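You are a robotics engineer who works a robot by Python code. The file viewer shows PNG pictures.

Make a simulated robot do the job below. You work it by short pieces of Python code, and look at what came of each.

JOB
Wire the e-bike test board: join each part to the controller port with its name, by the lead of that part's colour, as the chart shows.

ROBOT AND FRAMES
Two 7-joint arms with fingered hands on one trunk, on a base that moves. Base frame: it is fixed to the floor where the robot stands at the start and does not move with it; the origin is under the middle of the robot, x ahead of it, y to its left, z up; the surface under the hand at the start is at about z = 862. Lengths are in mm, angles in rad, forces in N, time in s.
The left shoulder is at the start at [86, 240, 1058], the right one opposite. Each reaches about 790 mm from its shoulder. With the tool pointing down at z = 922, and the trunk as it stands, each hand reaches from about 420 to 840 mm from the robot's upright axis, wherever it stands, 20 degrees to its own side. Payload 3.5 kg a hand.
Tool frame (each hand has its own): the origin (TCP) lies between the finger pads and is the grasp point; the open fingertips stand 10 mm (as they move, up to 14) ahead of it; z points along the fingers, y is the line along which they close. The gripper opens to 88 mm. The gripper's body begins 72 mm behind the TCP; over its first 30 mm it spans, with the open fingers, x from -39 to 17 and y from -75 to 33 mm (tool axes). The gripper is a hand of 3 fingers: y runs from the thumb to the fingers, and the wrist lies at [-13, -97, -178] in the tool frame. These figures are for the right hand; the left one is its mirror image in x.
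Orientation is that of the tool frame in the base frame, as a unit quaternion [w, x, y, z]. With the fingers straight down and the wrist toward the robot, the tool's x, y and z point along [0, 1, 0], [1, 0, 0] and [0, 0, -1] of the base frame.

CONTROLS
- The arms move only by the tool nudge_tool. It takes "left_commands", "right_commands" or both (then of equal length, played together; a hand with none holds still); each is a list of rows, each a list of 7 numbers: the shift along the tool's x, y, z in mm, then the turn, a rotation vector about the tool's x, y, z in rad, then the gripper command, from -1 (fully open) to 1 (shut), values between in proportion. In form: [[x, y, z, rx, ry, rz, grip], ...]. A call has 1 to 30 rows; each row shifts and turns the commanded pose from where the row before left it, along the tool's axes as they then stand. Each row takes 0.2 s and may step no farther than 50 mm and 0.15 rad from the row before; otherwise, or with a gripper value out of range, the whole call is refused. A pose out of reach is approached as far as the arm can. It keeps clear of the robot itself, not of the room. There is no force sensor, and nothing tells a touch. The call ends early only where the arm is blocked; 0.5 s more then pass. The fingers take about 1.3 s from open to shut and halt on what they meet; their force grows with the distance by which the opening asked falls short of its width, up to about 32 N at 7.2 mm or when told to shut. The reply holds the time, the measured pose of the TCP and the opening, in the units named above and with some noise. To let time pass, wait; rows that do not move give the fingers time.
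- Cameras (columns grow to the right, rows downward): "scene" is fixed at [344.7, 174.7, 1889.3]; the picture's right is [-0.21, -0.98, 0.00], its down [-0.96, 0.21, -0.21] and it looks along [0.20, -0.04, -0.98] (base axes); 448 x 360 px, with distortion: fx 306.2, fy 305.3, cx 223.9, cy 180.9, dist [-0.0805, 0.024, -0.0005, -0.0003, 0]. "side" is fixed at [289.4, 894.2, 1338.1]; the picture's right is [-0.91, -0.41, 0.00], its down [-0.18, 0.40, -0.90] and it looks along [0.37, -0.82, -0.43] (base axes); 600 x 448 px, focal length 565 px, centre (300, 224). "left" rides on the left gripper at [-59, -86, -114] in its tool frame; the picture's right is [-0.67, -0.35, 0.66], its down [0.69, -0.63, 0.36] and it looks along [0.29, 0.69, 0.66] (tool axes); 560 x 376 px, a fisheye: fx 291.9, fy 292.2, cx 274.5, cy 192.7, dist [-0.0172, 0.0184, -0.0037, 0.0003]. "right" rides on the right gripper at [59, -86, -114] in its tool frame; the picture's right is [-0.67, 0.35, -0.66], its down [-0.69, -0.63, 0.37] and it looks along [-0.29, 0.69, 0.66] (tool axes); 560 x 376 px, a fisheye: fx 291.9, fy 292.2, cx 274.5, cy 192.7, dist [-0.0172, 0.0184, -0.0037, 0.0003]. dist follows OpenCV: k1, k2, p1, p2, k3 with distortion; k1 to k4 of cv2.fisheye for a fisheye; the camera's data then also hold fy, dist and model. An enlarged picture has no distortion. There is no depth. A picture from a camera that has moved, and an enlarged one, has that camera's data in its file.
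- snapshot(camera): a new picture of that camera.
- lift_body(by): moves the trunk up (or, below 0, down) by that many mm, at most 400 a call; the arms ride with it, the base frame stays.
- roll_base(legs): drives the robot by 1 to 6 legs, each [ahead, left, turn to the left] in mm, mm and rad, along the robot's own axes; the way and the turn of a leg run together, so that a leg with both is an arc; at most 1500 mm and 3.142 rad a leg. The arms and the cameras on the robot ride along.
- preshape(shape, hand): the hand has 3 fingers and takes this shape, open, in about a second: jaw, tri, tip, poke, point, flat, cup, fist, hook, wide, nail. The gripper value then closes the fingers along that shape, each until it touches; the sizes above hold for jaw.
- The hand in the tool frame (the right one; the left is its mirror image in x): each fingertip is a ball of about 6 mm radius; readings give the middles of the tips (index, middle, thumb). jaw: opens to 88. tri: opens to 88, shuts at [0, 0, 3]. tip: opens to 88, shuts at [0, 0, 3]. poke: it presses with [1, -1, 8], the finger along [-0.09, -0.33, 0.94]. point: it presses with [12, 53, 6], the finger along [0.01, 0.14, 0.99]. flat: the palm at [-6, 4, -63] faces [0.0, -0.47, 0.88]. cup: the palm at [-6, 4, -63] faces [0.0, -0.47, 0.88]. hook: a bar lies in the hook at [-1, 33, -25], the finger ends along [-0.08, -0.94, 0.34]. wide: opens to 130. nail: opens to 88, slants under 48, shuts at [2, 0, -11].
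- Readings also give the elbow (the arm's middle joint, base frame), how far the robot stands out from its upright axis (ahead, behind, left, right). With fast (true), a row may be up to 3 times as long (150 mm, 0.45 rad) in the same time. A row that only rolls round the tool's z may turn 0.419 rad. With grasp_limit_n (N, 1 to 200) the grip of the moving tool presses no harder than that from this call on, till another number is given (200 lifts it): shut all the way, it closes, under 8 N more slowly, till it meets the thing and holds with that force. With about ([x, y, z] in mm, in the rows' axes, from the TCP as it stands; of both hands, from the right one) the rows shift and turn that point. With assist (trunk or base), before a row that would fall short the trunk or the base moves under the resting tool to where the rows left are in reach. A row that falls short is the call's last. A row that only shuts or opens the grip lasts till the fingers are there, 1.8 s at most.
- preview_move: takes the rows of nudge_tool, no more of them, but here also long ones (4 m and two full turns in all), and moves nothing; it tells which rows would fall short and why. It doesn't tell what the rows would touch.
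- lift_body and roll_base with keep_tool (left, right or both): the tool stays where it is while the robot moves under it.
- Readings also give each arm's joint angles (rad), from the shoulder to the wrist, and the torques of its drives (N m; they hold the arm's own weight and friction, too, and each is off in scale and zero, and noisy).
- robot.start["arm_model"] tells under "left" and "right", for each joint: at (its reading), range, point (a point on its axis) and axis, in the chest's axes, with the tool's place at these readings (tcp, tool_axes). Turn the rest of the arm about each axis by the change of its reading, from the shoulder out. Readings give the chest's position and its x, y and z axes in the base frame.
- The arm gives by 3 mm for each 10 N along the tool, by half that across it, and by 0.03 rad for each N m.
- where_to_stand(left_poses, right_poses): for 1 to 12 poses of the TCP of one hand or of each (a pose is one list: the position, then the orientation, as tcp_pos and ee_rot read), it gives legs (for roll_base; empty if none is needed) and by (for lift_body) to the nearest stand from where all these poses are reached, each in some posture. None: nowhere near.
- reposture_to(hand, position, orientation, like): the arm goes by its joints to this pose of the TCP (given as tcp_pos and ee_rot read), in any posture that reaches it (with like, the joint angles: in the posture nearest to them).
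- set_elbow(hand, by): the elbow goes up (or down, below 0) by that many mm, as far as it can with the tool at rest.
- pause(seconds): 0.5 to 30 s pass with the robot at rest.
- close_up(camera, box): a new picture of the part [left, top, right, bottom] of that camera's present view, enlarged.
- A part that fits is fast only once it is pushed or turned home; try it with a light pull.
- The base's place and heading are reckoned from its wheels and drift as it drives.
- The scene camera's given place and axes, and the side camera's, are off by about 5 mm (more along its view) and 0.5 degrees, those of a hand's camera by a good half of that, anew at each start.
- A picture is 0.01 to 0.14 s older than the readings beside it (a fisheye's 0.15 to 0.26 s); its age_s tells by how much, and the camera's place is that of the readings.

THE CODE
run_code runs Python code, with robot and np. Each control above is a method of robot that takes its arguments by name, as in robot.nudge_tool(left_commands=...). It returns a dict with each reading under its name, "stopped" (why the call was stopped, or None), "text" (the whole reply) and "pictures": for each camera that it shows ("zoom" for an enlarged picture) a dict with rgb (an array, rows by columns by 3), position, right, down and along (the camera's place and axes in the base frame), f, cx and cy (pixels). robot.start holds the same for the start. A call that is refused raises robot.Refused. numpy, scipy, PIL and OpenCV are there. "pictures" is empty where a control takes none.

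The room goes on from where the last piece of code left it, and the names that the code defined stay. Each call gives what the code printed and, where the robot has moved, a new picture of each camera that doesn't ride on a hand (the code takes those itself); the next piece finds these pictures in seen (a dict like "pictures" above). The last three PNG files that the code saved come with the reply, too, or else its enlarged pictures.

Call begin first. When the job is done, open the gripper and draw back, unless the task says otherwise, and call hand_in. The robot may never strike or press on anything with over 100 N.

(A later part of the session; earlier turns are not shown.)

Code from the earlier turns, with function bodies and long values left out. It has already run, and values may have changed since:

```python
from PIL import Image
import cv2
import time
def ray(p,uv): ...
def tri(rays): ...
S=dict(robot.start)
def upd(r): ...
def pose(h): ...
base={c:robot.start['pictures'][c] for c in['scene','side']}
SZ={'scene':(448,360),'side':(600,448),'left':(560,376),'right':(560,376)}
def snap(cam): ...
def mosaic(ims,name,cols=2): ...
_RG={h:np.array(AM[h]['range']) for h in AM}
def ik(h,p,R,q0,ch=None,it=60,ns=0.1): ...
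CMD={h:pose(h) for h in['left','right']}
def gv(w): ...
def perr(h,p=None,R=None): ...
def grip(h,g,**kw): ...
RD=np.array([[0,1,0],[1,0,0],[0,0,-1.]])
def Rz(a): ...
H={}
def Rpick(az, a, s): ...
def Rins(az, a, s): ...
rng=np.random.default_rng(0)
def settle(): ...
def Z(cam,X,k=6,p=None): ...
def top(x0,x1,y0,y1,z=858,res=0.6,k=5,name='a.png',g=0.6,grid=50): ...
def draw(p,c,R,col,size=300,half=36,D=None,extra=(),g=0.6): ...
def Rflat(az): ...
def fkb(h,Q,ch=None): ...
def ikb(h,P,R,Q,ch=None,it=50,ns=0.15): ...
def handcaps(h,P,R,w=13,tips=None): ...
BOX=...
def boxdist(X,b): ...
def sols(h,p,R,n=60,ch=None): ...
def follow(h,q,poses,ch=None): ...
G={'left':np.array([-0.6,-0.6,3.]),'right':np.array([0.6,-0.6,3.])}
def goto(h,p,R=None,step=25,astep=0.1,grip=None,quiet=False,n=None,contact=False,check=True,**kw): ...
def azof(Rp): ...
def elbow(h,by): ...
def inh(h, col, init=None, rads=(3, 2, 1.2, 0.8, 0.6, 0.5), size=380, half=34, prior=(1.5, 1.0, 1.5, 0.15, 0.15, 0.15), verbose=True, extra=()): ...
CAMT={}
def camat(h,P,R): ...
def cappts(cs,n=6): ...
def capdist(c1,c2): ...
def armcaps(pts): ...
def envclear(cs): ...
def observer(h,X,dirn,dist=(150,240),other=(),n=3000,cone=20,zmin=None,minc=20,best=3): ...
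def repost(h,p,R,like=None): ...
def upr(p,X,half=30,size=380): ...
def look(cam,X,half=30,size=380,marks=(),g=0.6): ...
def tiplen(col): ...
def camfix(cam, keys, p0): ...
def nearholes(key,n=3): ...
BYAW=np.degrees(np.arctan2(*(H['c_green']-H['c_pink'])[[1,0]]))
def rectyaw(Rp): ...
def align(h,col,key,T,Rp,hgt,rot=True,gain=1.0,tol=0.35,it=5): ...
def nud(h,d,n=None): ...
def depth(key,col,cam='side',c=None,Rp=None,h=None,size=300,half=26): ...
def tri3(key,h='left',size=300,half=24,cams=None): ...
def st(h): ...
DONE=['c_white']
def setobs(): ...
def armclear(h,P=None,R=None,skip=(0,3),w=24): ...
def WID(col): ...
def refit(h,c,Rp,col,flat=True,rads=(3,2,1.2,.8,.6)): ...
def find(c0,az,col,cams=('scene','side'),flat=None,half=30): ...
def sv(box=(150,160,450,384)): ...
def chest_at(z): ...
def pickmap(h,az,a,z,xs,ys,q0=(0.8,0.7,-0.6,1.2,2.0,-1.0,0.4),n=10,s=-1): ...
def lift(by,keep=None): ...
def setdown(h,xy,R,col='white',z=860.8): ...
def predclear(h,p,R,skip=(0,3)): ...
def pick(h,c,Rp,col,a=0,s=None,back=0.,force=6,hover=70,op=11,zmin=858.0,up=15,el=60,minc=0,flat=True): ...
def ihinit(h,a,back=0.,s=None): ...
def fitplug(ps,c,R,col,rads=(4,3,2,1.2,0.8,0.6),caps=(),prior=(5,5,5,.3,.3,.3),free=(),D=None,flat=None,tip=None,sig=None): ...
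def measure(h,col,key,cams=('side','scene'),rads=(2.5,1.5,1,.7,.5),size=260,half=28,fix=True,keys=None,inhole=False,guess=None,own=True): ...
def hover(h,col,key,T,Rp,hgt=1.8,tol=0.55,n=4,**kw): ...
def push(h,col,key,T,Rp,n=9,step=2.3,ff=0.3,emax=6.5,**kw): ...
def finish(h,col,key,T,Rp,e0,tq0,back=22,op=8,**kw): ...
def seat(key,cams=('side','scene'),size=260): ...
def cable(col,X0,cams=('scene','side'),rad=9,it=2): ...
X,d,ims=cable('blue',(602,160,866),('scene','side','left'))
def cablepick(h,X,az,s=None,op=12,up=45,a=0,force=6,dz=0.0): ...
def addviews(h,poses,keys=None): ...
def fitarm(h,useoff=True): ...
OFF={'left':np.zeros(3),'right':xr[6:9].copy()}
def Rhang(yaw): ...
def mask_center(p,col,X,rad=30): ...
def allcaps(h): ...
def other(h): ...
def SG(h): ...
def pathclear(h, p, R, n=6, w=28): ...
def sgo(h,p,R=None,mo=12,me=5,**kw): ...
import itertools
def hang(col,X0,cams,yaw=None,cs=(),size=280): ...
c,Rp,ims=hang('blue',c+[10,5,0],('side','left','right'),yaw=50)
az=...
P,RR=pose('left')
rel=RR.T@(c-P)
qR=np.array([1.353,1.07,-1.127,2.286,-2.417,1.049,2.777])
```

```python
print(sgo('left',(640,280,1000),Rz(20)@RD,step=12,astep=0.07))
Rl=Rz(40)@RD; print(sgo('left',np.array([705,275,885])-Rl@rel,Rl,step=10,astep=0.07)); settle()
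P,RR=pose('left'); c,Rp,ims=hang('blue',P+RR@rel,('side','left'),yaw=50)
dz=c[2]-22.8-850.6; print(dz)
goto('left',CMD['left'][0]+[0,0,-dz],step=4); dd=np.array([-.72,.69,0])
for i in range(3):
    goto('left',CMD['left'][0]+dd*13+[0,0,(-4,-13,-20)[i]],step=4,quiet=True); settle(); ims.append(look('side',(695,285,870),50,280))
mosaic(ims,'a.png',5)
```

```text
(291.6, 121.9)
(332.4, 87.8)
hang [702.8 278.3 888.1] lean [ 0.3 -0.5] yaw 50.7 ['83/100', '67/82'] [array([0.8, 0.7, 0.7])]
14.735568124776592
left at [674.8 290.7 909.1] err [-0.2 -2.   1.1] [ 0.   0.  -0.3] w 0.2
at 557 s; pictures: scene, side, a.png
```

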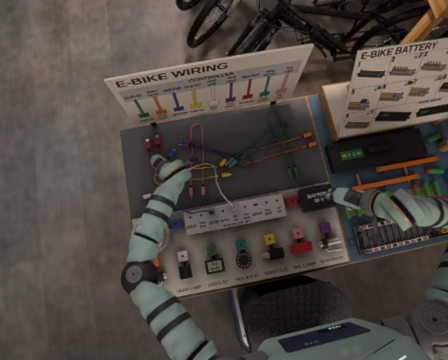

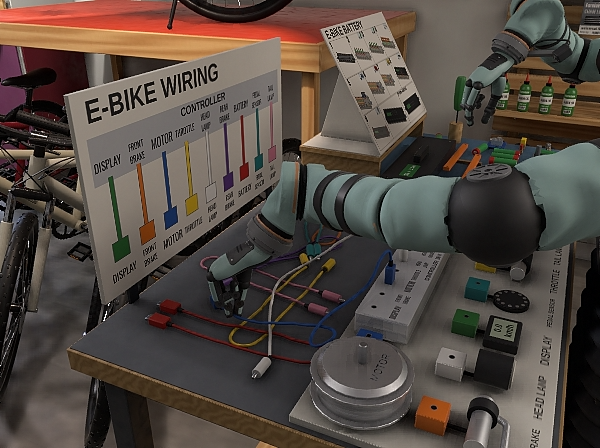

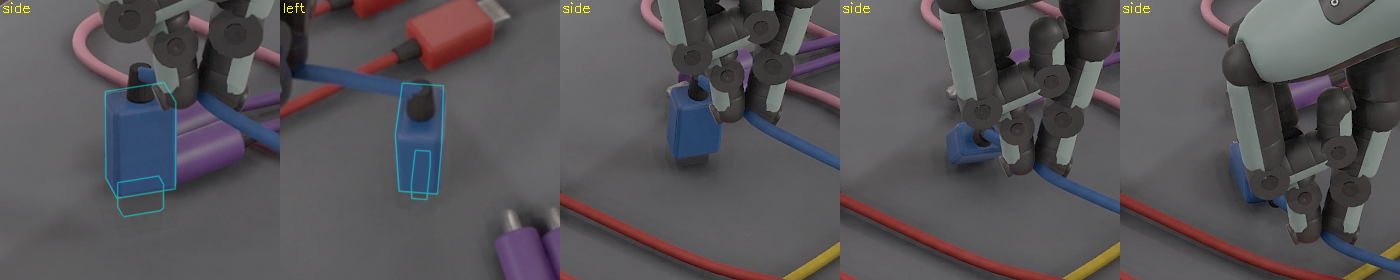

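```python
grip('left',gv(22)); goto('left',CMD['left'][0]+[0,0,60],step=10); settle()
c,Rp,ims=find((690,285),-45,'blue',cams=('left','side'))
mosaic(ims,'a.png',4)
R=Rpick(azof(Rp),56,-1); print(follow('left',S['left_joint angles'],[(c+[0,0,70],R),(c,R)])[-1][:3])
```

```text
left at [647.1 318.9 932.5] err [ 0.2 -0.7  1.5] [ 0.1 -0.2 -0.3] w 22.4
found blue [683.9 300.9 857.4] az -53.6 pitch -5.1 roll 2.8 ['70/125', '46/77']
(np.float64(1.0308232885499127), np.float64(6.880193602877105e-13), array([ 0.8 ,  0.84, -0.85,  1.07,  0.77, -0.21,  1.71]))
at 560 s; pictures: scene, side, a.png
```

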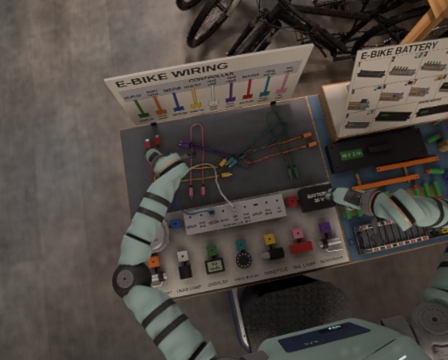

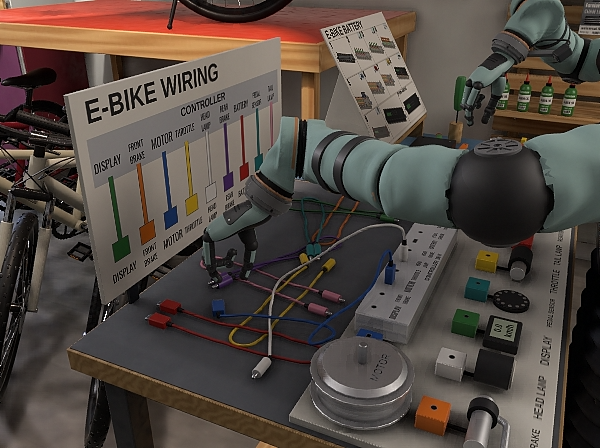

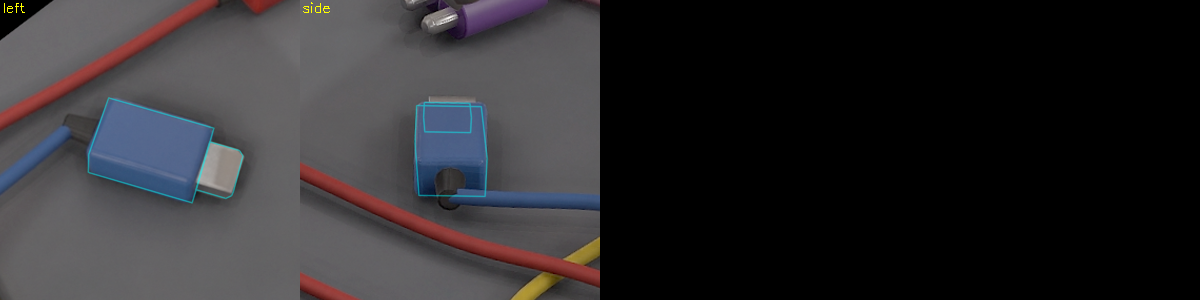

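```python
c[2]=856.3; Rp=Rflat(azof(Rp))
ims=pick('left',c,Rp,'blue',a=56,back=4,force=18,op=10,zmin=857.6,el=0)
ihinit('left',56,4); ims.append(inh('left','blue',size=300))
print(sgo('left',(660,290,960),step=12)); lift(70,'both')
print(sgo('left',(560,300,1010),Rpick(-120,10,-1),step=15,astep=0.08)); ims.append(inh('left','blue',size=300))
print(sgo('left',H['p_blue']+[8,0,85],Rins(180+BYAW-90,52,-1),step=15,astep=0.08)); settle()
ims.append(inh('left','blue',size=300)); print(S['left_joint angles'],predclear('left',H['p_blue']+[0,0,18],CMD['left'][1]))
mosaic(ims,'a.png',5)
```

```text
([(-11.8, 'fore', 'shaft'), (-5.7, 'fore', 'motor'), (-2.7, 'wr2', 'motor')], 1.05, 0.0) [237.1, 454.9, 1078.0]
Traceback (most recent call last):
  File "code84", line 2, in <module>
    ims=pick('left',c,Rp,'blue',a=56,back=4,force=18,op=10,zmin=857.6,el=0)
  File "code65", line 18, in pick
    if pc[0][0][0]<minc: raise Bad('clearance')
                         ^^^^^^^^^^^^^^^^^^^^^^
Bad: clearance
at 563 s; pictures: scene, side
```

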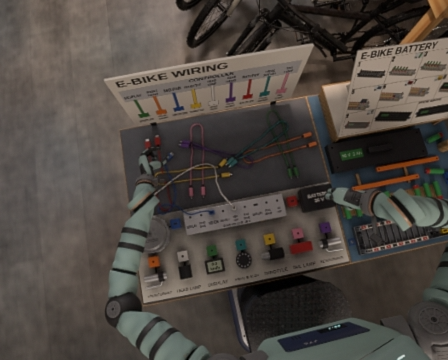

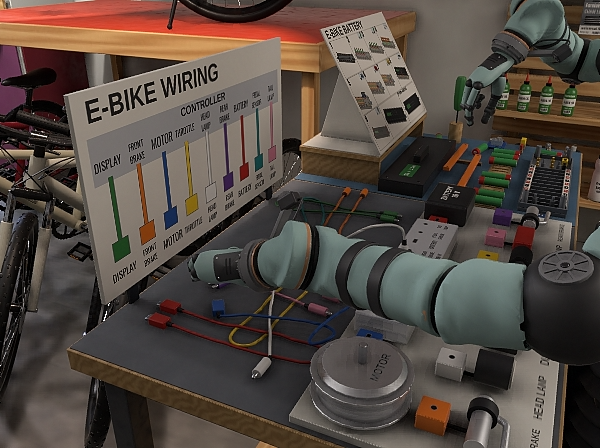

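```python
lift(60,'both'); elbow('left',120)
for a in(56,52,48):
    R=Rpick(azof(Rp),a,-1); print(a,predclear('left',c-R@G['left']+[0,0,1.3],R))
```

```text
trunk [-11.8, -0.2, 1244.1] [-322.0, 133.0] [681.4 304.3 928.9] [ 398.8 -149.  1059.2]
elbow [252.0, 425.1, 1144.9] [0.939, 0.908, -1.218, 1.045, 0.199, -0.127, 2.524] [-2.5  0.8  0.1]
56 ([(-4.4, 'fore', 'motor'), (-1.4, 'wr2', 'motor'), (1.3, 'wrist', 'motor')], 0.56, 0.0)
52 ([(6.8, 'fore', 'motor'), (9.8, 'wr2', 'motor'), (12.5, 'wrist', 'motor')], 0.56, 0.0)
48 ([(17.9, 'fore', 'motor'), (20.8, 'wr2', 'motor'), (23.5, 'wrist', 'motor')], 0.52, 0.0)
at 566 s; pictures: scene, side
```

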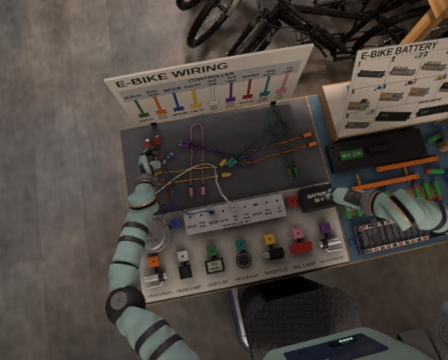

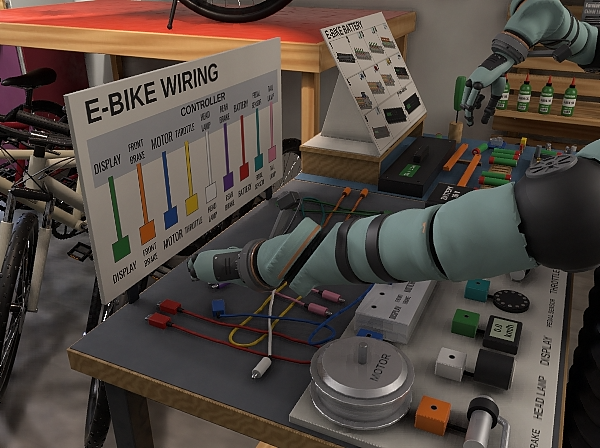

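```python
ims=pick('left',c,Rp,'blue',a=51,back=4,force=18,op=10,zmin=857.6,el=0)
ihinit('left',51,4); ims.append(inh('left','blue',size=300))
print(sgo('left',(670,295,960),step=12)); lift(-60,'both')
print(sgo('left',(560,300,1010),Rpick(-120,10,-1),step=15,astep=0.08)); ims.append(inh('left','blue',size=300))
print(sgo('left',H['p_blue']+[8,0,85],Rins(180+BYAW-90,48,-1),step=15,astep=0.08)); settle()
ims.append(inh('left','blue',size=300)); print(S['left_joint angles'],predclear('left',H['p_blue']+[0,0,18],CMD['left'][1]))
mosaic(ims,'a.png',5)
```

```text
([(8.4, 'fore', 'motor'), (11.4, 'wr2', 'motor'), (14.1, 'wrist', 'motor')], 0.55, 0.0) [264.8, 422.0, 1167.1]
([(8.4, 'fore', 'motor'), (11.4, 'wr2', 'motor'), (14.1, 'wrist', 'motor')], 0.59, 0.0) [263.4, 391.7, 1114.3]
refit [-1.1  0.   0. ] -57.3 ['64/107']
down: off [ 0.6 -1.1 -0.8] cmd [ 1.6 -1.2 -2.3] tips z [856.4 857.5]
w 14.8 13.5
in tool [-1.9  1.2  6.9] a=53.3 side=-1.0 tip [-15.3   0.8  24.9] ['62/103'] w 13.5 | world dir [ 0.58 -0.81 -0.04]
in tool [-1.9  1.3  7.1] a=53.4 side=-1.0 tip [-15.2   0.9  25. ] ['62/103'] w 13.5 | world dir [ 0.58 -0.81 -0.04]
(366.3, 33.6)
trunk [4.3, 0.9, 1185.2] [-261.0, 193.0] [668.6 295.4 962.2] [ 397.3 -148.6 1060.3]
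(359.9, 106.2)
in tool [-1.7  0.1  9.9] a=51.8 side=-1.0 tip [-15.5  -0.3  27.4] ['46/99'] w 13.2 | world dir [-0.39 -0.63 -0.67]
(360.2, 81.5)
in tool [-1.9 -1.1  8.5] a=38.5 side=-10.7 tip [-19.1  -5.2  22.2] ['53/113'] w 13.2 | world dir [-0.16  0.19 -0.97]
[1.339, 1.761, -1.689, 2.093, -0.536, 0.276, 0.833] ([(24.9, 'm', 'ctrl'), (25.4, 'm', 'ctrl'), (27.1, 'm', 'motor')], 0.52, 0.0)
at 590 s; pictures: scene, side, a.png
```

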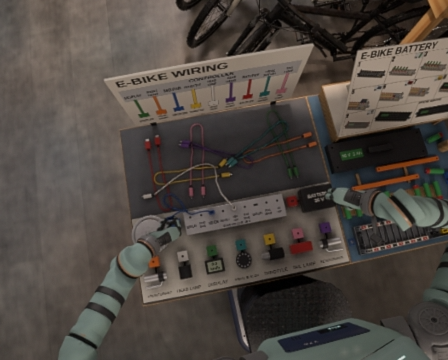

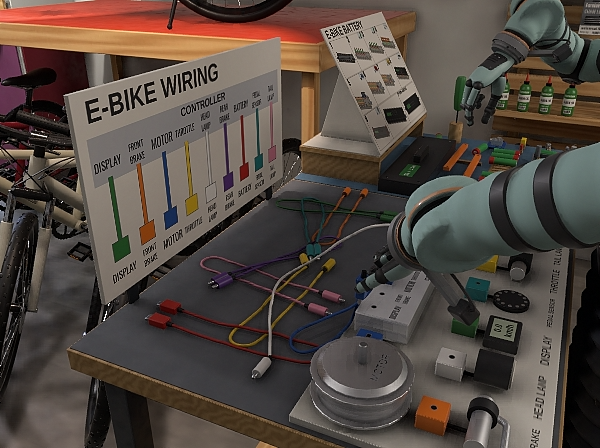

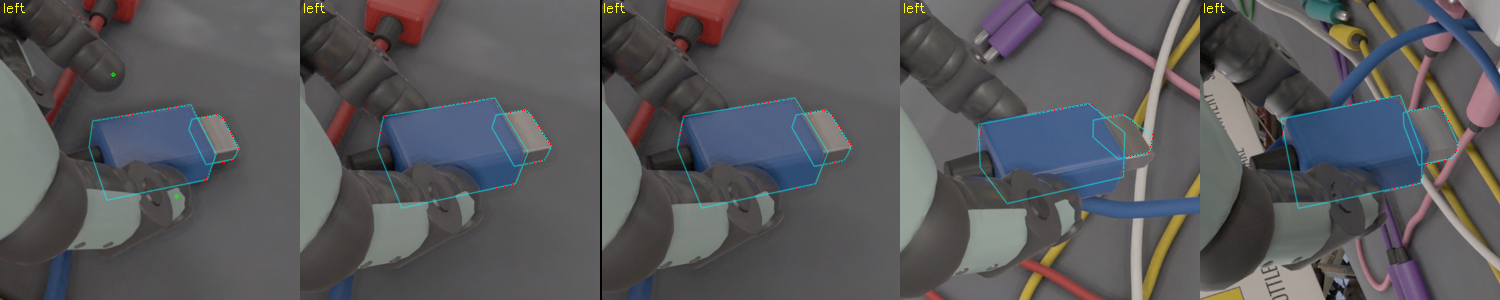

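```python
ihinit('left',42,5); T,Rp,i1=measure('left','blue','p_blue',rads=(4,3,2,1.2,.8,.5),keys=['c_green','c_orange','p_blue'])
align('left','blue','p_blue',T,Rp,22); T,Rp,i2=measure('left','blue','p_blue',keys=['c_green','c_orange','p_blue'])
P,RR=pose('left'); print(predclear('left',P-[0,0,31],RR),P+RR@CAMT['left'][0]); mosaic(i1+i2,'a.png',6)
```

```text
tip [11.9  3.4 52.9] lean [3.2 1.7] 66/105 29/89 28/64 a=51 ct [-3.1 -2.4  7.2] sh [1.4 0.8 0.3][3] w 13.2 err [-1.4 -0.5 -2.2] tq 9.6 yaw 1.1
tip [ 0.5 -1.5 21.2] lean [ 1.7 -1.1] 57/103 48/87 13/66 a=53 ct [-4.  -1.3  7.3] sh [ 1.9  2.  -0.2][3] w 13.2 err [-0.4 -0.6 -1.4] tq 9.1 yaw -1.3
([(29.5, 'm', 'ctrl'), (29.8, 'm', 'ctrl'), (31.9, 'm', 'motor')], 0.53, 0.0) [329.62 402.05 988.52]
at 594 s; pictures: scene, side, a.png
```

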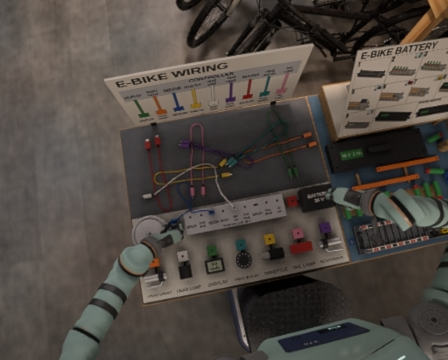

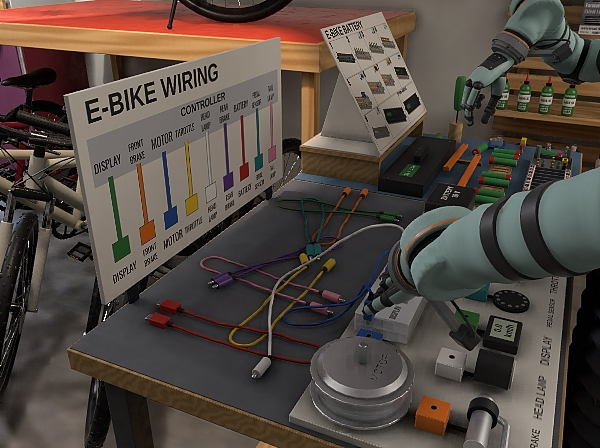

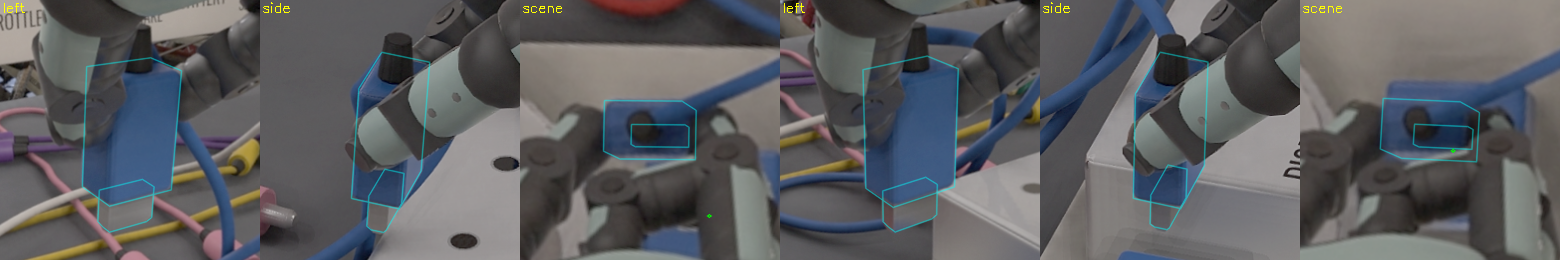

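```python
CUR=[None]
def occluded(p,X,caps):
    o=p['position']; D=X-o; L=np.linalg.norm(D,axis=1); D=D/L[:,None]; m=np.zeros(len(X),bool)
    caps=list(caps)+[(H[k]+[0,0,2],H[k]+[0,0,25],8.8 if k[2:] in('blue','red') else 7.0) for k in DONE if k!=CUR[0] and np.linalg.norm(H[k]-X[0])<150]
    for a,b,r in caps:
        for f in np.linspace(0,1,max(2,int(np.linalg.norm(b-a)/3))):
            q=a+f*(b-a)-o; t=D@q; m|=(np.linalg.norm(q-t[:,None]*D,axis=1)<r)&(t<L+3)
    Y=X[:,None]-D[:,None]*np.arange(8,110,2.)[None,:,None]; r=np.hypot(Y[...,0]-430,Y[...,1]-396)
    m|=(((r<61)&(Y[...,2]<905))|((r<50)&(Y[...,2]<913))).any(1)
    m|=(boxdist(Y,BOX['batt'])==0).any(1)|(boxdist(Y,([402,-48,0],[472,281,895.5]))==0).any(1)
    return m
KB=dict(keys=['c_green','c_orange','p_blue'])
align('left','blue','p_blue',T,Rp,6); T,Rp,i1=measure('left','blue','p_blue',size=400,**KB); mosaic(i1,'a.png',6)
```

```text
tip [0.6 0.1 7.4] lean [-0.2  0.3] 66/103 43/87 14/66 a=53 ct [-3.5 -2.4  9. ] sh [1.8 1.1 0.4][3] w 13.2 err [-1.8 -0.4 -1. ] tq 9.8 yaw 0.9
at 598 s; pictures: scene, side
```

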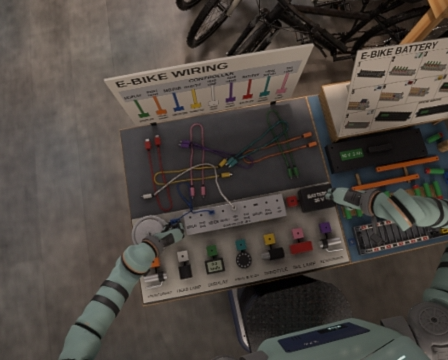

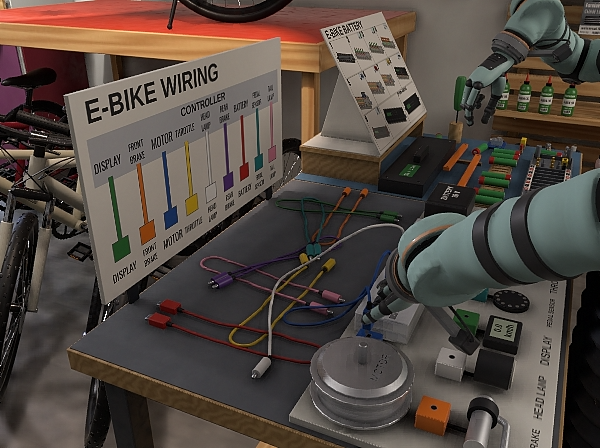

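```python
def mosaic(ims,name,cols=2):
    ims=[i['rgb'] if isinstance(i,dict) else i for i in ims]; cols=min(cols,len(ims))
    h=max(i.shape[0] for i in ims); w=max(i.shape[1] for i in ims); cols=min(cols,1900//w); rows=(len(ims)+cols-1)//cols
    M=np.zeros((rows*h,cols*w,3),np.uint8)
    for n,i in enumerate(ims): M[(n//cols)*h:(n//cols)*h+i.shape[0],(n%cols)*w:(n%cols)*w+i.shape[1]]=i
    Image.fromarray(M).save(name)
nud('left',[-0.5,-0.1,-5]); T,Rp,i1=measure('left','blue','p_blue',size=380,**KB); mosaic(i1,'a.png',6)
```

```text
tip [0.1 0.4 2.8] lean [-0.1  0.2] 63/103 33/88 11/66 a=53 ct [-2.5 -2.6  8.1] sh [ 1.   0.4 -0.2][3] w 13.2 err [-1.2  0.5 -1.3] tq 10.0 yaw 0.9
at 600 s; pictures: scene, side, a.png
```

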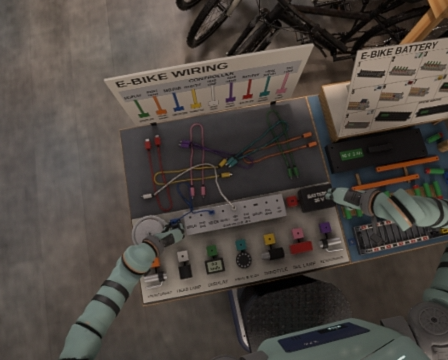

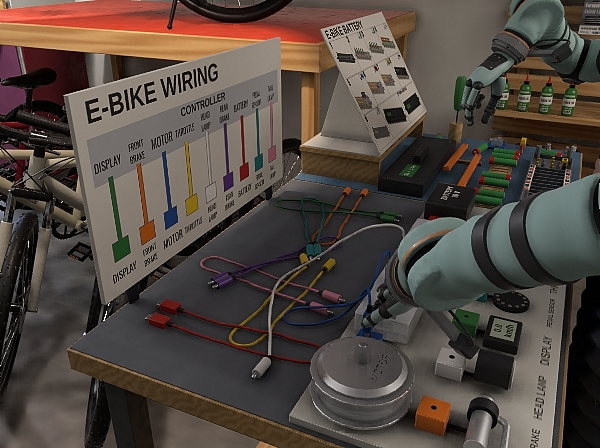

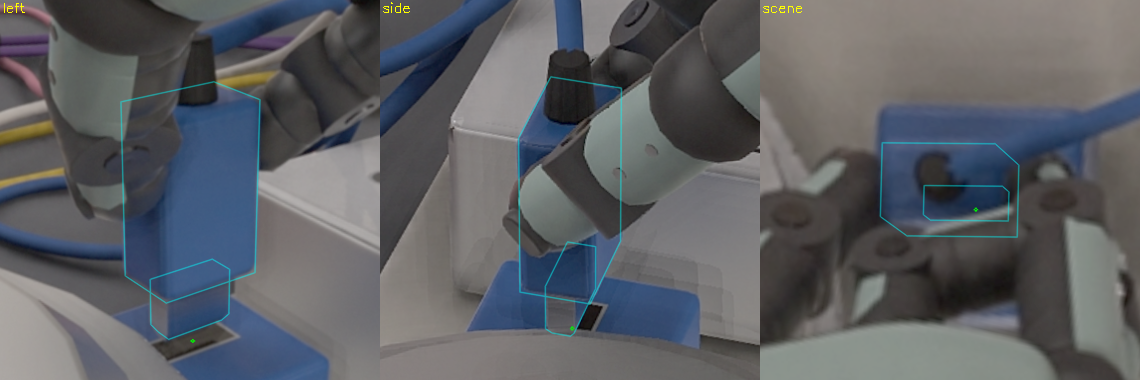

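```python
e0=perr('left')[0][2]
T,Rp,al=push('left','blue','p_blue',T,Rp,n=10,emax=8,cams=('side',),**KB); mosaic(al[1]+al[-2]+al[-1],'a.png',6)
```

```text
tip [ 0.3 -0.7 -1.3] lean [-0.6  1.6] 61/105 24/88 a=52 ct [-2.8 -1.8  7.5] sh [ 1.1  1.1 -1.1][2] w 13.2 err [-0.2 -0.8 -1.2] tq 9.3 yaw -0.4
tip [ 0.   0.  -2.5] lean [-1.5  1.3] 40/105 23/89 a=51 ct [-2.3 -2.4  7.2] sh [ 0.8  0.1 -0.2][] w 10.8 err [-0.7  0.  -1.6] tq 8.6 yaw 0.5
tip [-0.   0.1 -3.2] lean [-2.4  1.5] 39/106 20/88 a=50 ct [-2.8 -1.3  6.5] sh [ 0.8  0.4 -0.5][] w 10.8 err [0.2 0.5 0.1] tq 7.0 yaw -0.6
tip [-0.1  0.1 -4.1] lean [-1.9  1.9] 37/106 20/88 a=51 ct [-2.5 -1.8  7.1] sh [ 1.   0.6 -0.4][] w 10.7 err [-1.  -0.6  1.5] tq 6.4 yaw -0.3
tip [ 0.   0.2 -5.1] lean [0.1 2.5] 34/105 20/89 a=53 ct [-0.4 -0.2  5.7] sh [ 0.9  1.5 -2. ][] w 10.5 err [-1.9 -0.5  2.1] tq 4.7 yaw -0.8
tip [ 0.   0.3 -8.7] lean [-0.   2.3] 24/105 21/89 a=53 ct [-2.2  0.3  6.8] sh [ 1.6  1.4 -0.4][] w 10.5 err [-1.8 -0.2  1.2] tq 6.3 yaw 0.0
depth 8.7 of 9.0
at 607 s; pictures: scene, side, a.png
```

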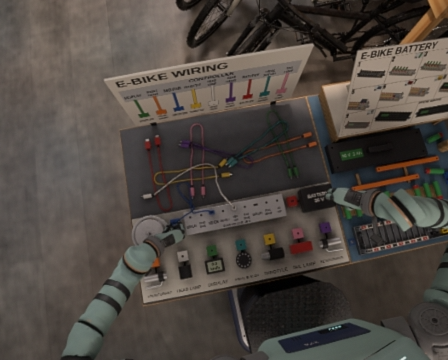

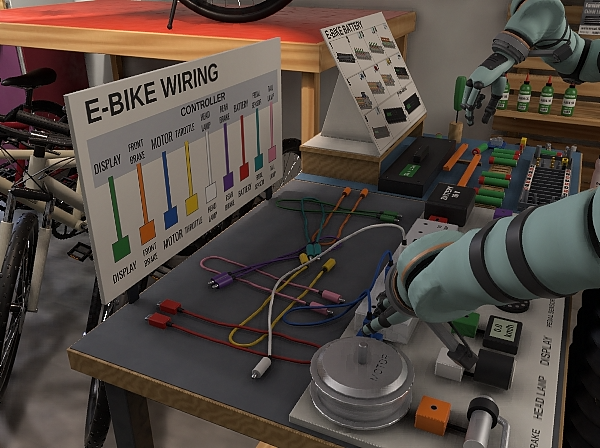

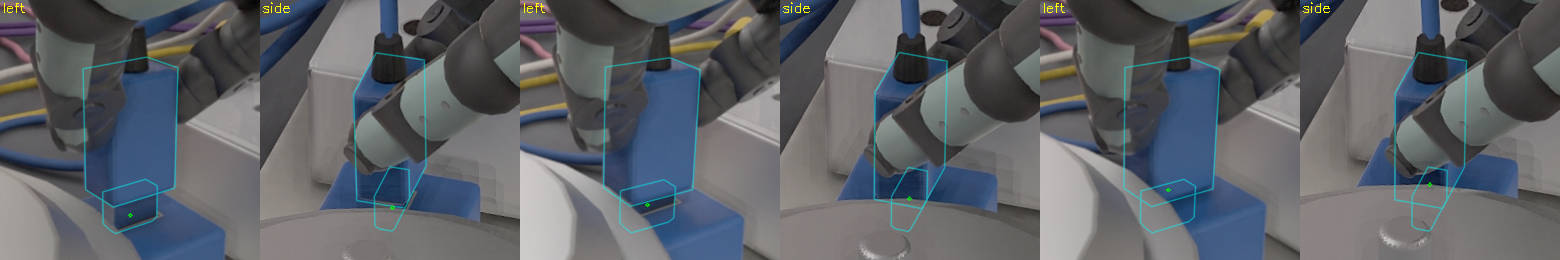

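```python
nud('left',[0,0.3,-1.2]); ok,ims=finish('left','blue','p_blue',T,Rp,e0,10,cams=('side',),op=7); CUR[0]='p_blue'
mosaic(ims+seat('p_blue',('left','side')),'b.png',6)
print(sgo('left',(380,430,1080),Rpick(-150,10,-1)))
_=top(280,810,-250,470,res=0.7,k=4,name='a.png')
```

```text
pull test: tip [ 0.  -0.2 -9.1] lean [ 0.1 -1.8] 29/102 18/90 a=53 ct [-3.7 -1.8  9. ] sh [1.  0.3 0.1][] w 10.7 err [-0.5 -1.1 -2.8] tq 10.4 yaw 1.4
p_blue shoulder-hole [-0.02  0.04 -0.17] lean [-0.6 -2.2] ['47/105', '37/86']
(362.8, 91.0)
at 622 s; pictures: scene, side, b.png, a.png
```

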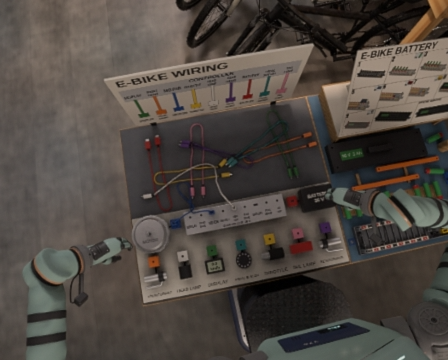

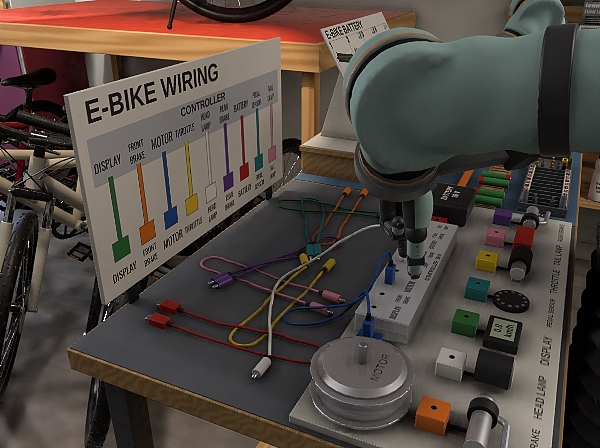

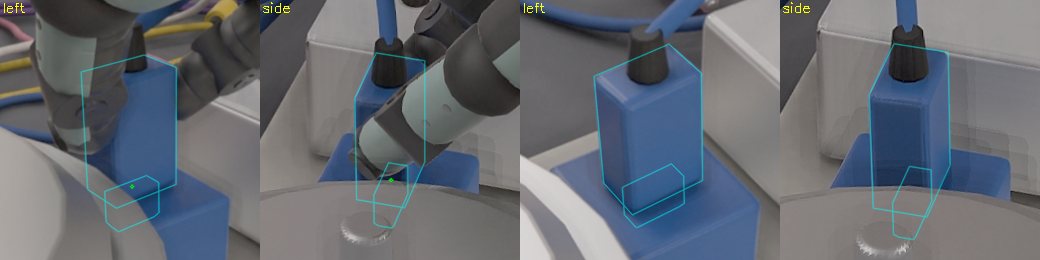

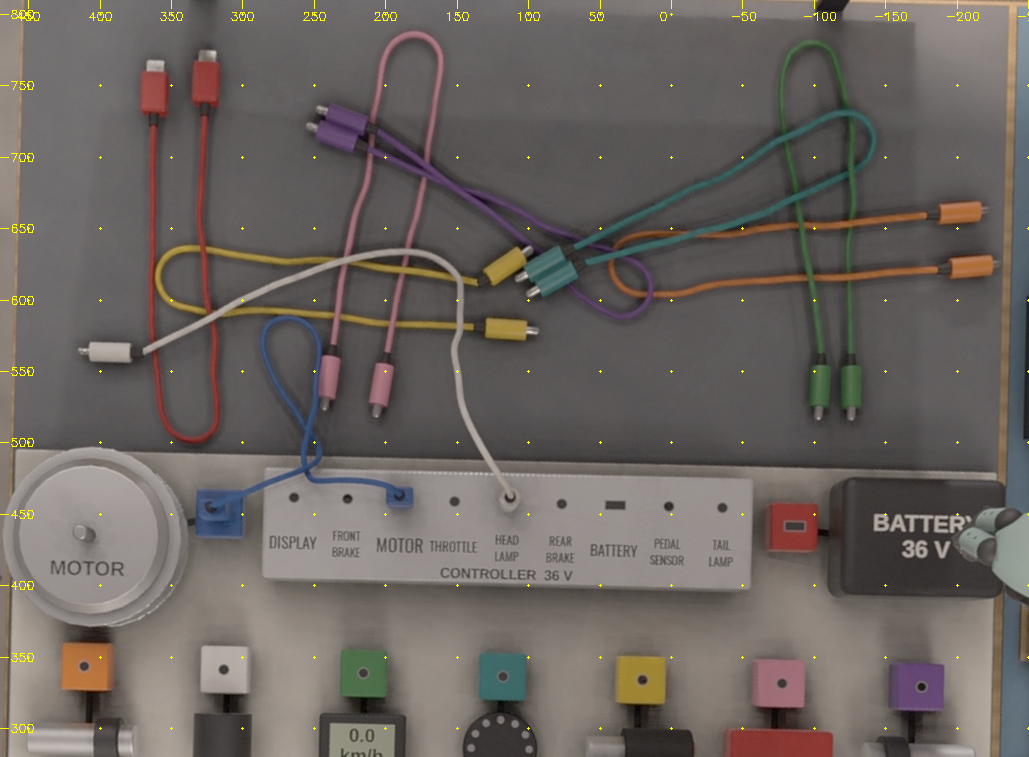

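```python
CUR[0]=None
print(sgo('left',(480,330,1060),Rpick(-90,0,-1)))
X,d,ims=cable('white',(571,349,856),('scene','side','left'),rad=8)
az=np.degrees(np.arctan2(*(d*np.sign(d[1]))[[1,0]])); print(az)
cablepick('left',X,az,s=1,op=14,up=70)
P,RR=pose('left'); mosaic(ims+[look('left',P+[-10,25,-20],60,300),look('side',P+[-10,25,-20],70,300)],'a.png',5)
```

```text
Traceback (most recent call last):
  File "code92", line 2, in <module>
    print(sgo('left',(480,330,1060),Rpick(-90,0,-1)))
          ~~~^^^^^^^^^^^^^^^^^^^^^^^^^^^^^^^^^^^^^^^
  File "code78", line 15, in sgo
    goto(h,p,R,quiet=True,**kw); return dm,em
    ~~~~^^^^^^^^^^^^^^^^^^^^^^^
  File "code20", line 11, in goto
    if not t.startswith('every row'): raise Bad(t)
                                      ^^^^^^^^^^^^
Bad: left hand would fall short: row 11 (row 11: joint 5, 7 at its end (1 is at the shoulder); short by 3.0 mm and 0.017 rad; another posture of the arm reaches the last pose; with assist the robot looks for a place from which the rows are in reach)
left fingertips at the last pose, as now bent (base frame): [[497.0, 330.0, 1054.0], [476.0, 337.0, 1098.0], [461.0, 330.0, 1055.0]]
at 622 s; pictures: scene, side
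```

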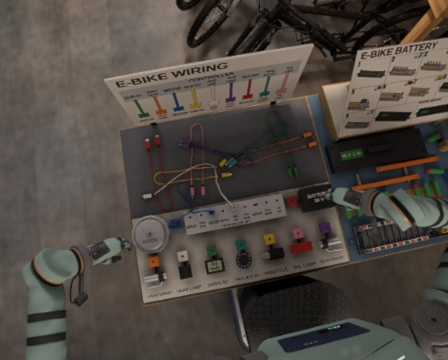

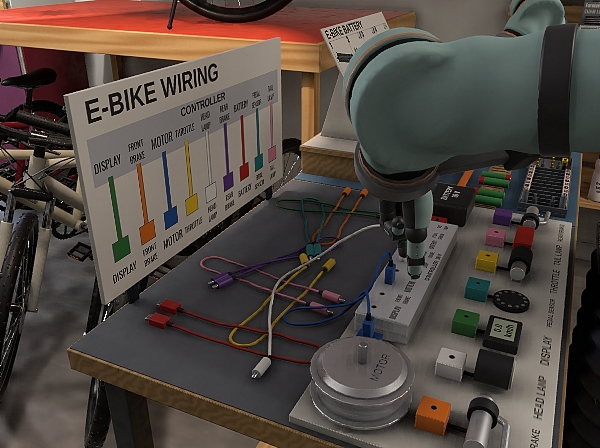

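```python
QN={'left':np.array([0.7,1.1,-0.4,1.8,1.5,-1.5,0.7])}; QN['right']=QN['left']*[1,1,1,1,-1,-1,-1]
def norm(h,p,R):
    q,e,m,pts=ik(h,np.array(p,float),R,QN[h]); print(q,round(m,2),round(e,1)); repost(h,p,R,q)
print(S['left_joint angles'],S['right_joint angles']); goto('left',(400,420,1150))
norm('left',(450,380,1150),Rpick(-110,0,-1))
X,d,ims=cable('white',(571,349,856),('scene','side','left'),rad=8)
az=np.degrees(np.arctan2(*(d*np.sign(d[1]))[[1,0]])); print(az)
cablepick('left',X,az,s=1,op=14,up=70)
P,RR=pose('left'); mosaic(ims+[look('left',P+[-10,25,-20],60,300),look('side',P+[-10,25,-20],70,300)],'a.png',5)
```

```text
[1.513, 1.932, -1.541, 1.696, -1.037, 1.466, 1.62] [0.93, 1.098, -0.469, 2.347, -2.377, 1.716, 3.009]
left at [ 399.5  420.  1148.7] err [-0.5  0.  -1.3] [-0.  -0.2 -0.1] w 21.1
[ 0.57  1.62 -0.02  1.89  2.14 -1.56  0.62] 0.62 0.0
left repost [ 451.1  380.1 1149.3] [0.574, 1.662, -0.045, 1.894, 2.155, -1.511, 0.602] [114.5, 531.6, 1228.8]
cable [572.7 352.2 855.5] [ 0.43 -0.9   0.02] cond [1.71 0.29 0.01]
115.78211112187734
([(38.6, 'wr2', 'a_p_blue'), (40.1, 'wrist', 'motor'), (40.5, 'wr2', 'motor')], 0.95, 0.0)
down: off [1.  0.4 1.6] cmd [ 0.9 -0.6 -1.7] tips z [858.2 860.7]
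w 0.1
at 642 s; pictures: scene, side, a.png
```

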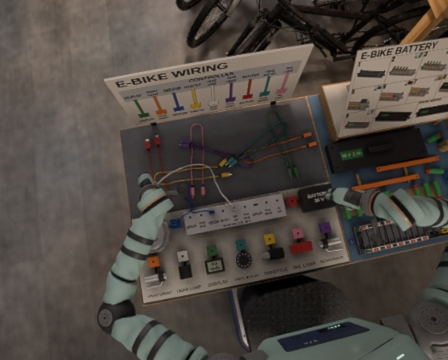

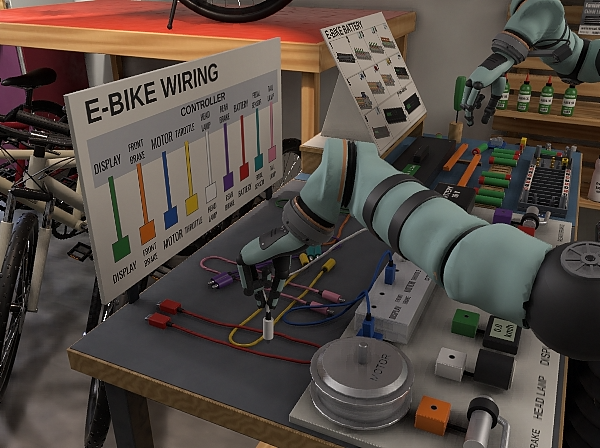

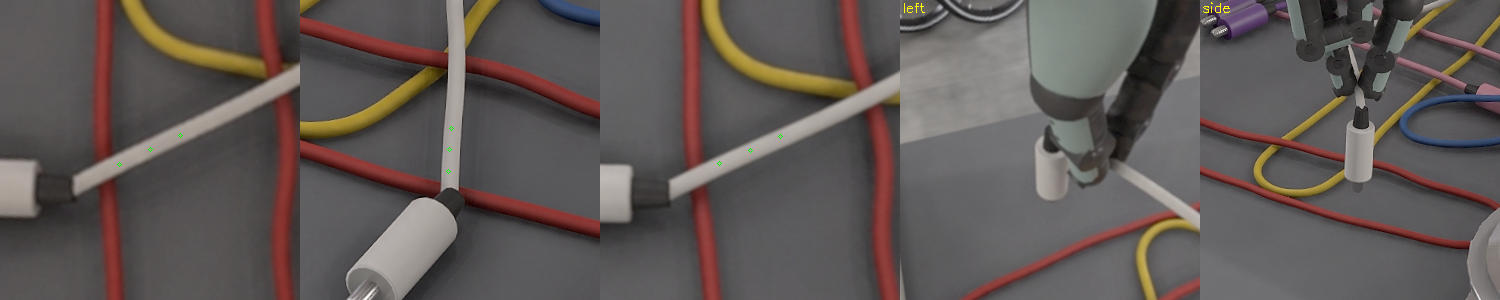

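```python
def best(h,poses,ch=None,n=14):
    N=len(poses); P=np.repeat(np.array([p for p,R in poses],float),n,0); R=np.repeat(np.array([R for p,R in poses]),n,0); sg=1 if h=='left' else -1
    Q=np.tile(QN[h],(N*n,1))+rng.normal(size=(N*n,7))*[.4,.5,.6,.3,.7,.4,1.2]; Q,e,m,pts=ikb(h,P,R,np.clip(Q,*_RG[h].T),ch,it=40,ns=0.08)
    ok=(e<2)&(Q[:,5]*sg<-0.15)&((pts[:,3,2]>1020)|(pts[:,3,0]<180)); m=np.where(ok,m,-1).reshape(N,n); i=m.argmax(1); return m.max(1),Q.reshape(N,n,7)[np.arange(N),i]
azs=[-60,-90,-120,-150,180,150,120,90]
for h,keys in[('right',['p_white','p_green','p_teal','p_yellow','p_pink','p_purple','c_green','c_yellow','c_red','c_pink','p_red']),('left',['p_orange','p_white','p_green','p_teal','c_green','c_orange'])]:
    print(h,'az',azs,'| trunk 1185, 1280')
    for k in keys:
        print('%-9s'%k,' | '.join(' '.join('%4.2f'%x if x>0 else '  - ' for x in best(h,[(H[k]+[0,0,18],Rins(az,57,SG(h))) for az in azs],chest_at(z))[0]) for z in(1185,1280)))
```

```text
right az [-60, -90, -120, -150, 180, 150, 120, 90] | trunk 1185, 1280
p_white     -    -  0.22 0.28   -    -    -    -  |   -    -    -  0.11   -    -    -    - 
p_green     -  0.36 0.60 0.33   -  0.17   -    -  |   -  0.01 0.43 0.41   -  0.02   -    - 
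p_teal    0.52 0.75 0.74 0.31   -  0.11 0.24 0.12 | 0.14 0.57 0.75 0.40   -  0.00 0.08   - 
p_yellow  0.84 0.82 0.53 0.29   -    -  0.28 0.38 | 0.63 0.87 0.84 0.52   -    -  0.17 0.23
p_pink    0.87 0.68 0.42 0.21   -    -  0.09 0.40 | 0.92 0.99 0.74 0.50   -    -  0.02 0.31
p_purple  0.76 0.63 0.44 0.21 0.01   -    -  0.14 | 0.91 0.95 0.74 0.51 0.29 0.20   -  0.14
c_green     -    -  0.17 0.43 0.29 0.12   -    -  |   -    -    -  0.11 0.13   -    -    - 
c_yellow    -  0.27 0.70 0.80 0.12 0.25 0.26   -  |   -    -  0.42 0.61 0.01 0.13 0.08   - 
c_red     0.22 0.80 1.03 0.74 0.04   -  0.31 0.42 |   -    -  0.81 0.94 0.04   -  0.23 0.24
c_pink    0.60 1.01 0.95 0.63 0.15   -  0.16 0.49 |   -  0.67 1.00 0.94 0.16   -  0.10 0.40
p_red     0.67 1.11 0.88 0.58 0.24   -  0.03 0.39 |   -  0.84 1.12 0.89 0.27   -    -  0.32
left az [-60, -90, -120, -150, 180, 150, 120, 90] | trunk 1185, 1280
p_orange  0.21 0.07 0.10 0.28 0.53 0.33 0.02   -  | 0.51 0.37 0.38 0.53 0.77 0.57 0.27 0.31
p_white   0.20 0.01   -  0.05 0.26 0.49 0.20 0.31 | 0.50 0.33 0.26 0.34 0.53 0.75 0.42 0.31
p_green   0.21 0.08   -    -  0.08 0.30 0.40 0.13 | 0.36 0.39 0.26 0.26 0.38 0.59 0.60 0.33
p_teal    0.13 0.28 0.07   -  0.03 0.22 0.45 0.27 | 0.23 0.54 0.35 0.29 0.35 0.52 0.76 0.46
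c_green   0.49 0.39 0.27 0.31 0.50 0.66 0.23   -  | 0.66 0.68 0.56 0.60 0.79 0.88 0.51 0.21
c_orange  0.45 0.42 0.27 0.28 0.46 0.73 0.30   -  | 0.58 0.70 0.56 0.57 0.74 0.90 0.50 0.25
at 642 s; pictures: none, as the robot has not moved
```

```python
P,RR=pose('left'); c,Rp,ims=hang('white',P+[-8,18,-28],('side','left')); rel=RR.T@(c-P); print(rel)
def Rhold(paz,tilt,s): return Rpick(paz,tilt,s)   # plug lies toward azimuth paz, hand leans away from it
def jointat(rel): return np.array([rel[0],rel[1],rel[2]-22.5])
def hsearch(g,rel,locs,pazs,tilts,razs,a=57,top=6):
    r=other(g); s=1 if rel[0]>0 else -1; out=[]; j=jointat(rel)
    Lp=[(loc,paz,t) for loc in locs for paz in pazs for t in tilts]; Ls=[(np.array(loc)+[0,0,22.5]-Rhold(paz,t,s)@j,Rhold(paz,t,s)) for loc,paz,t in Lp]; mL,QL=best(g,Ls,n=8)
    Rp_=[(loc,az) for loc in locs for az in razs]; Rs=[(np.array(loc,float)+[0,0,5],Rins(az,a,SG(r))) for loc,az in Rp_]; mR,QR=best(r,Rs,n=8)
    pL=fkb(g,QL)[2]; pR=fkb(r,QR)[2]
    for i,l in enumerate(Lp):
        if mL[i]<0.25: continue
        cl=handcaps(g,*Ls[i],4)+armcaps(pL[i])
        for k,rr in enumerate(Rp_):
            if rr[0]!=l[0] or mR[k]<0.25: continue
            d=capdist(cl,handcaps(r,*Rs[k],26)+armcaps(pR[k])); out.append((min(d,22)+15*min(mL[i],mR[k],0.7),round(d,1),l,rr[1],round(mL[i],2),round(mR[k],2),QL[i],QR[k]))
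    out.sort(key=lambda o:-o[0])
    for o in out[:top]: print(o[1:])
    return out
t=time.time(); o=hsearch('left',rel,[(500,60,1030),(500,140,1030),(440,100,1040),(560,80,1030)],[-100,-80,-60,-40,-20,0,20],[0,20,35],[-150,-135,-120,-100,-80]); print(time.time()-t,S['left_joint angles'],S['right_joint angles'])
```

```text
hang [566.1 380.5 906.7] lean [-2.3 -7.8] yaw 179.9 ['12/74', '29/78'] [array([1.5, 0.3, 0.7])]
[26.34  3.9  22.7 ]
(-1.2, ((440, 100, 1040), -40, 35), -80, np.float64(0.5), np.float64(0.68), array([ 0.75,  0.72, -0.21,  2.01,  2.29, -1.92, -0.79]), array([ 1.78,  0.28, -1.47,  0.89, -1.21,  2.  , -0.1 ]))
(-1.6, ((440, 100, 1040), -40, 20), -80, np.float64(0.39), np.float64(0.68), array([ 0.97,  0.84, -0.43,  1.89,  2.47, -1.95, -0.63]), array([ 1.78,  0.28, -1.47,  0.89, -1.21,  2.  , -0.1 ]))
(-1.2, ((500, 60, 1030), -60, 35), -100, np.float64(0.34), np.float64(0.79), array([ 1.02,  0.56, -0.35,  1.48,  2.52, -2.2 , -1.09]), array([ 1.57,  0.39, -1.13,  0.92, -1.49,  1.91,  0.21]))
(-7.5, ((500, 60, 1030), -40, 35), -100, np.float64(0.69), np.float64(0.79), array([ 0.88,  0.53, -0.25,  1.75,  2.18, -1.99, -0.85]), array([ 1.57,  0.39, -1.13,  0.92, -1.49,  1.91,  0.21]))
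(-7.5, ((440, 100, 1040), -40, 35), -100, np.float64(0.5), np.float64(0.8), array([ 0.75,  0.72, -0.21,  2.01,  2.29, -1.92, -0.79]), array([ 1.53,  0.4 , -1.08,  1.22, -1.47,  1.71,  0.54]))
(-7.5, ((500, 140, 1030), -40, 35), -100, np.float64(0.49), np.float64(0.43), array([ 0.85,  0.86, -0.32,  1.73,  2.37, -1.82, -1.09]), array([ 1.84,  0.08, -1.74,  0.46, -0.84,  1.86,  0.01]))
1.0317113399505615 [0.829, 1.073, -0.668, 1.67, 1.169, -1.614, 1.597] [0.935, 1.1, -0.464, 2.351, -2.374, 1.721, 3.011]
at 645 s; pictures: 1508_zoom.png, 1510_zoom.png
```

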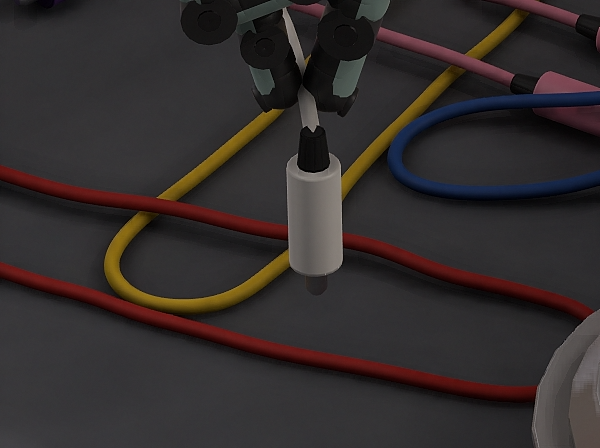

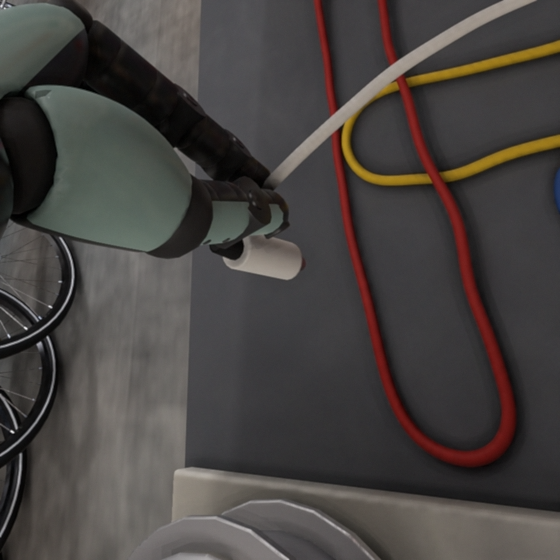

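```python
def hang2(col,c0,cams,yaw=0,size=280,k=110):
    ps=[]
    for cm in cams:
        p0=base[cm] if cm in base else snap(cm); p=Z(cm,c0,k=min(6,SZ[cm][1]/(k*p0['f']/np.linalg.norm(c0-p0['position']))),p=p0)
        if cm in OFF: p['position']=p['position']+OFF[cm]
        ps.append(p)
    return ps
ps=hang2('white',P+[-8,18,-28],('side','left')); c0,e=tri([ray(ps[0],(314,215)),ray(ps[1],(268,256))]); print(c0,e)
c,Rp,info,_=fitplug(ps,c0,Rhang(0),'white',rads=(2,1.2,.8,.6),sig=[0,.7],prior=(3,3,3,.5,.1,.1)); rel=RR.T@(c-P); print(c,Rp[:,0],info,rel)
def cappair(c1,c2):
    X,r=cappts(c1,8);Y,s=cappts(c2,8); D=np.linalg.norm(X[:,None]-Y[None],axis=2)-r[:,None]-s[None]; i,j=np.unravel_index(D.argmin(),D.shape); return round(float(D.min()),1),i//8,j//8
loc=np.array([500,60,1030.])
for paz,t,az in[(-60,35,-100),(-100,35,-100),(-100,0,-100),(-80,45,-80),(-40,45,-80),(-40,45,-120)]:
    Rl=Rhold(paz,t,1); print(paz,t,az,cappair(handcaps('left',loc+[0,0,22.5]-Rl@jointat(rel),Rl,4),handcaps('right',loc+[0,0,5],Rins(az,57,1),26)),cappair(handcaps('left',loc+[0,0,22.5]-Rl@jointat(rel),Rl,4),handcaps('right',loc+[0,0,2],Rins(az,48,1),20)))
```

```text
[562.36 371.43 903.66] [0.5634936676809424, 0.5634936676807734]
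[561.9  372.8  905.72] [ 0. -0. -1.] ['79/81', '45/66'] [21.22 -3.25 23.64]
-60 35 -100 (-6.0, np.int64(3), np.int64(3)) (-3.6, np.int64(3), np.int64(3))
-100 35 -100 (4.9, np.int64(3), np.int64(3)) (4.8, np.int64(3), np.int64(3))
-100 0 -100 (-8.4, np.int64(11), np.int64(11)) (13.3, np.int64(11), np.int64(11))
-80 45 -80 (1.9, np.int64(3), np.int64(3)) (1.3, np.int64(3), np.int64(3))
-40 45 -80 (-9.3, np.int64(3), np.int64(3)) (-7.2, np.int64(3), np.int64(3))
-40 45 -120 (-13.4, np.int64(6), np.int64(8)) (-13.0, np.int64(3), np.int64(4))
at 646 s; pictures: 1511_zoom.png, 1513_zoom.png
```

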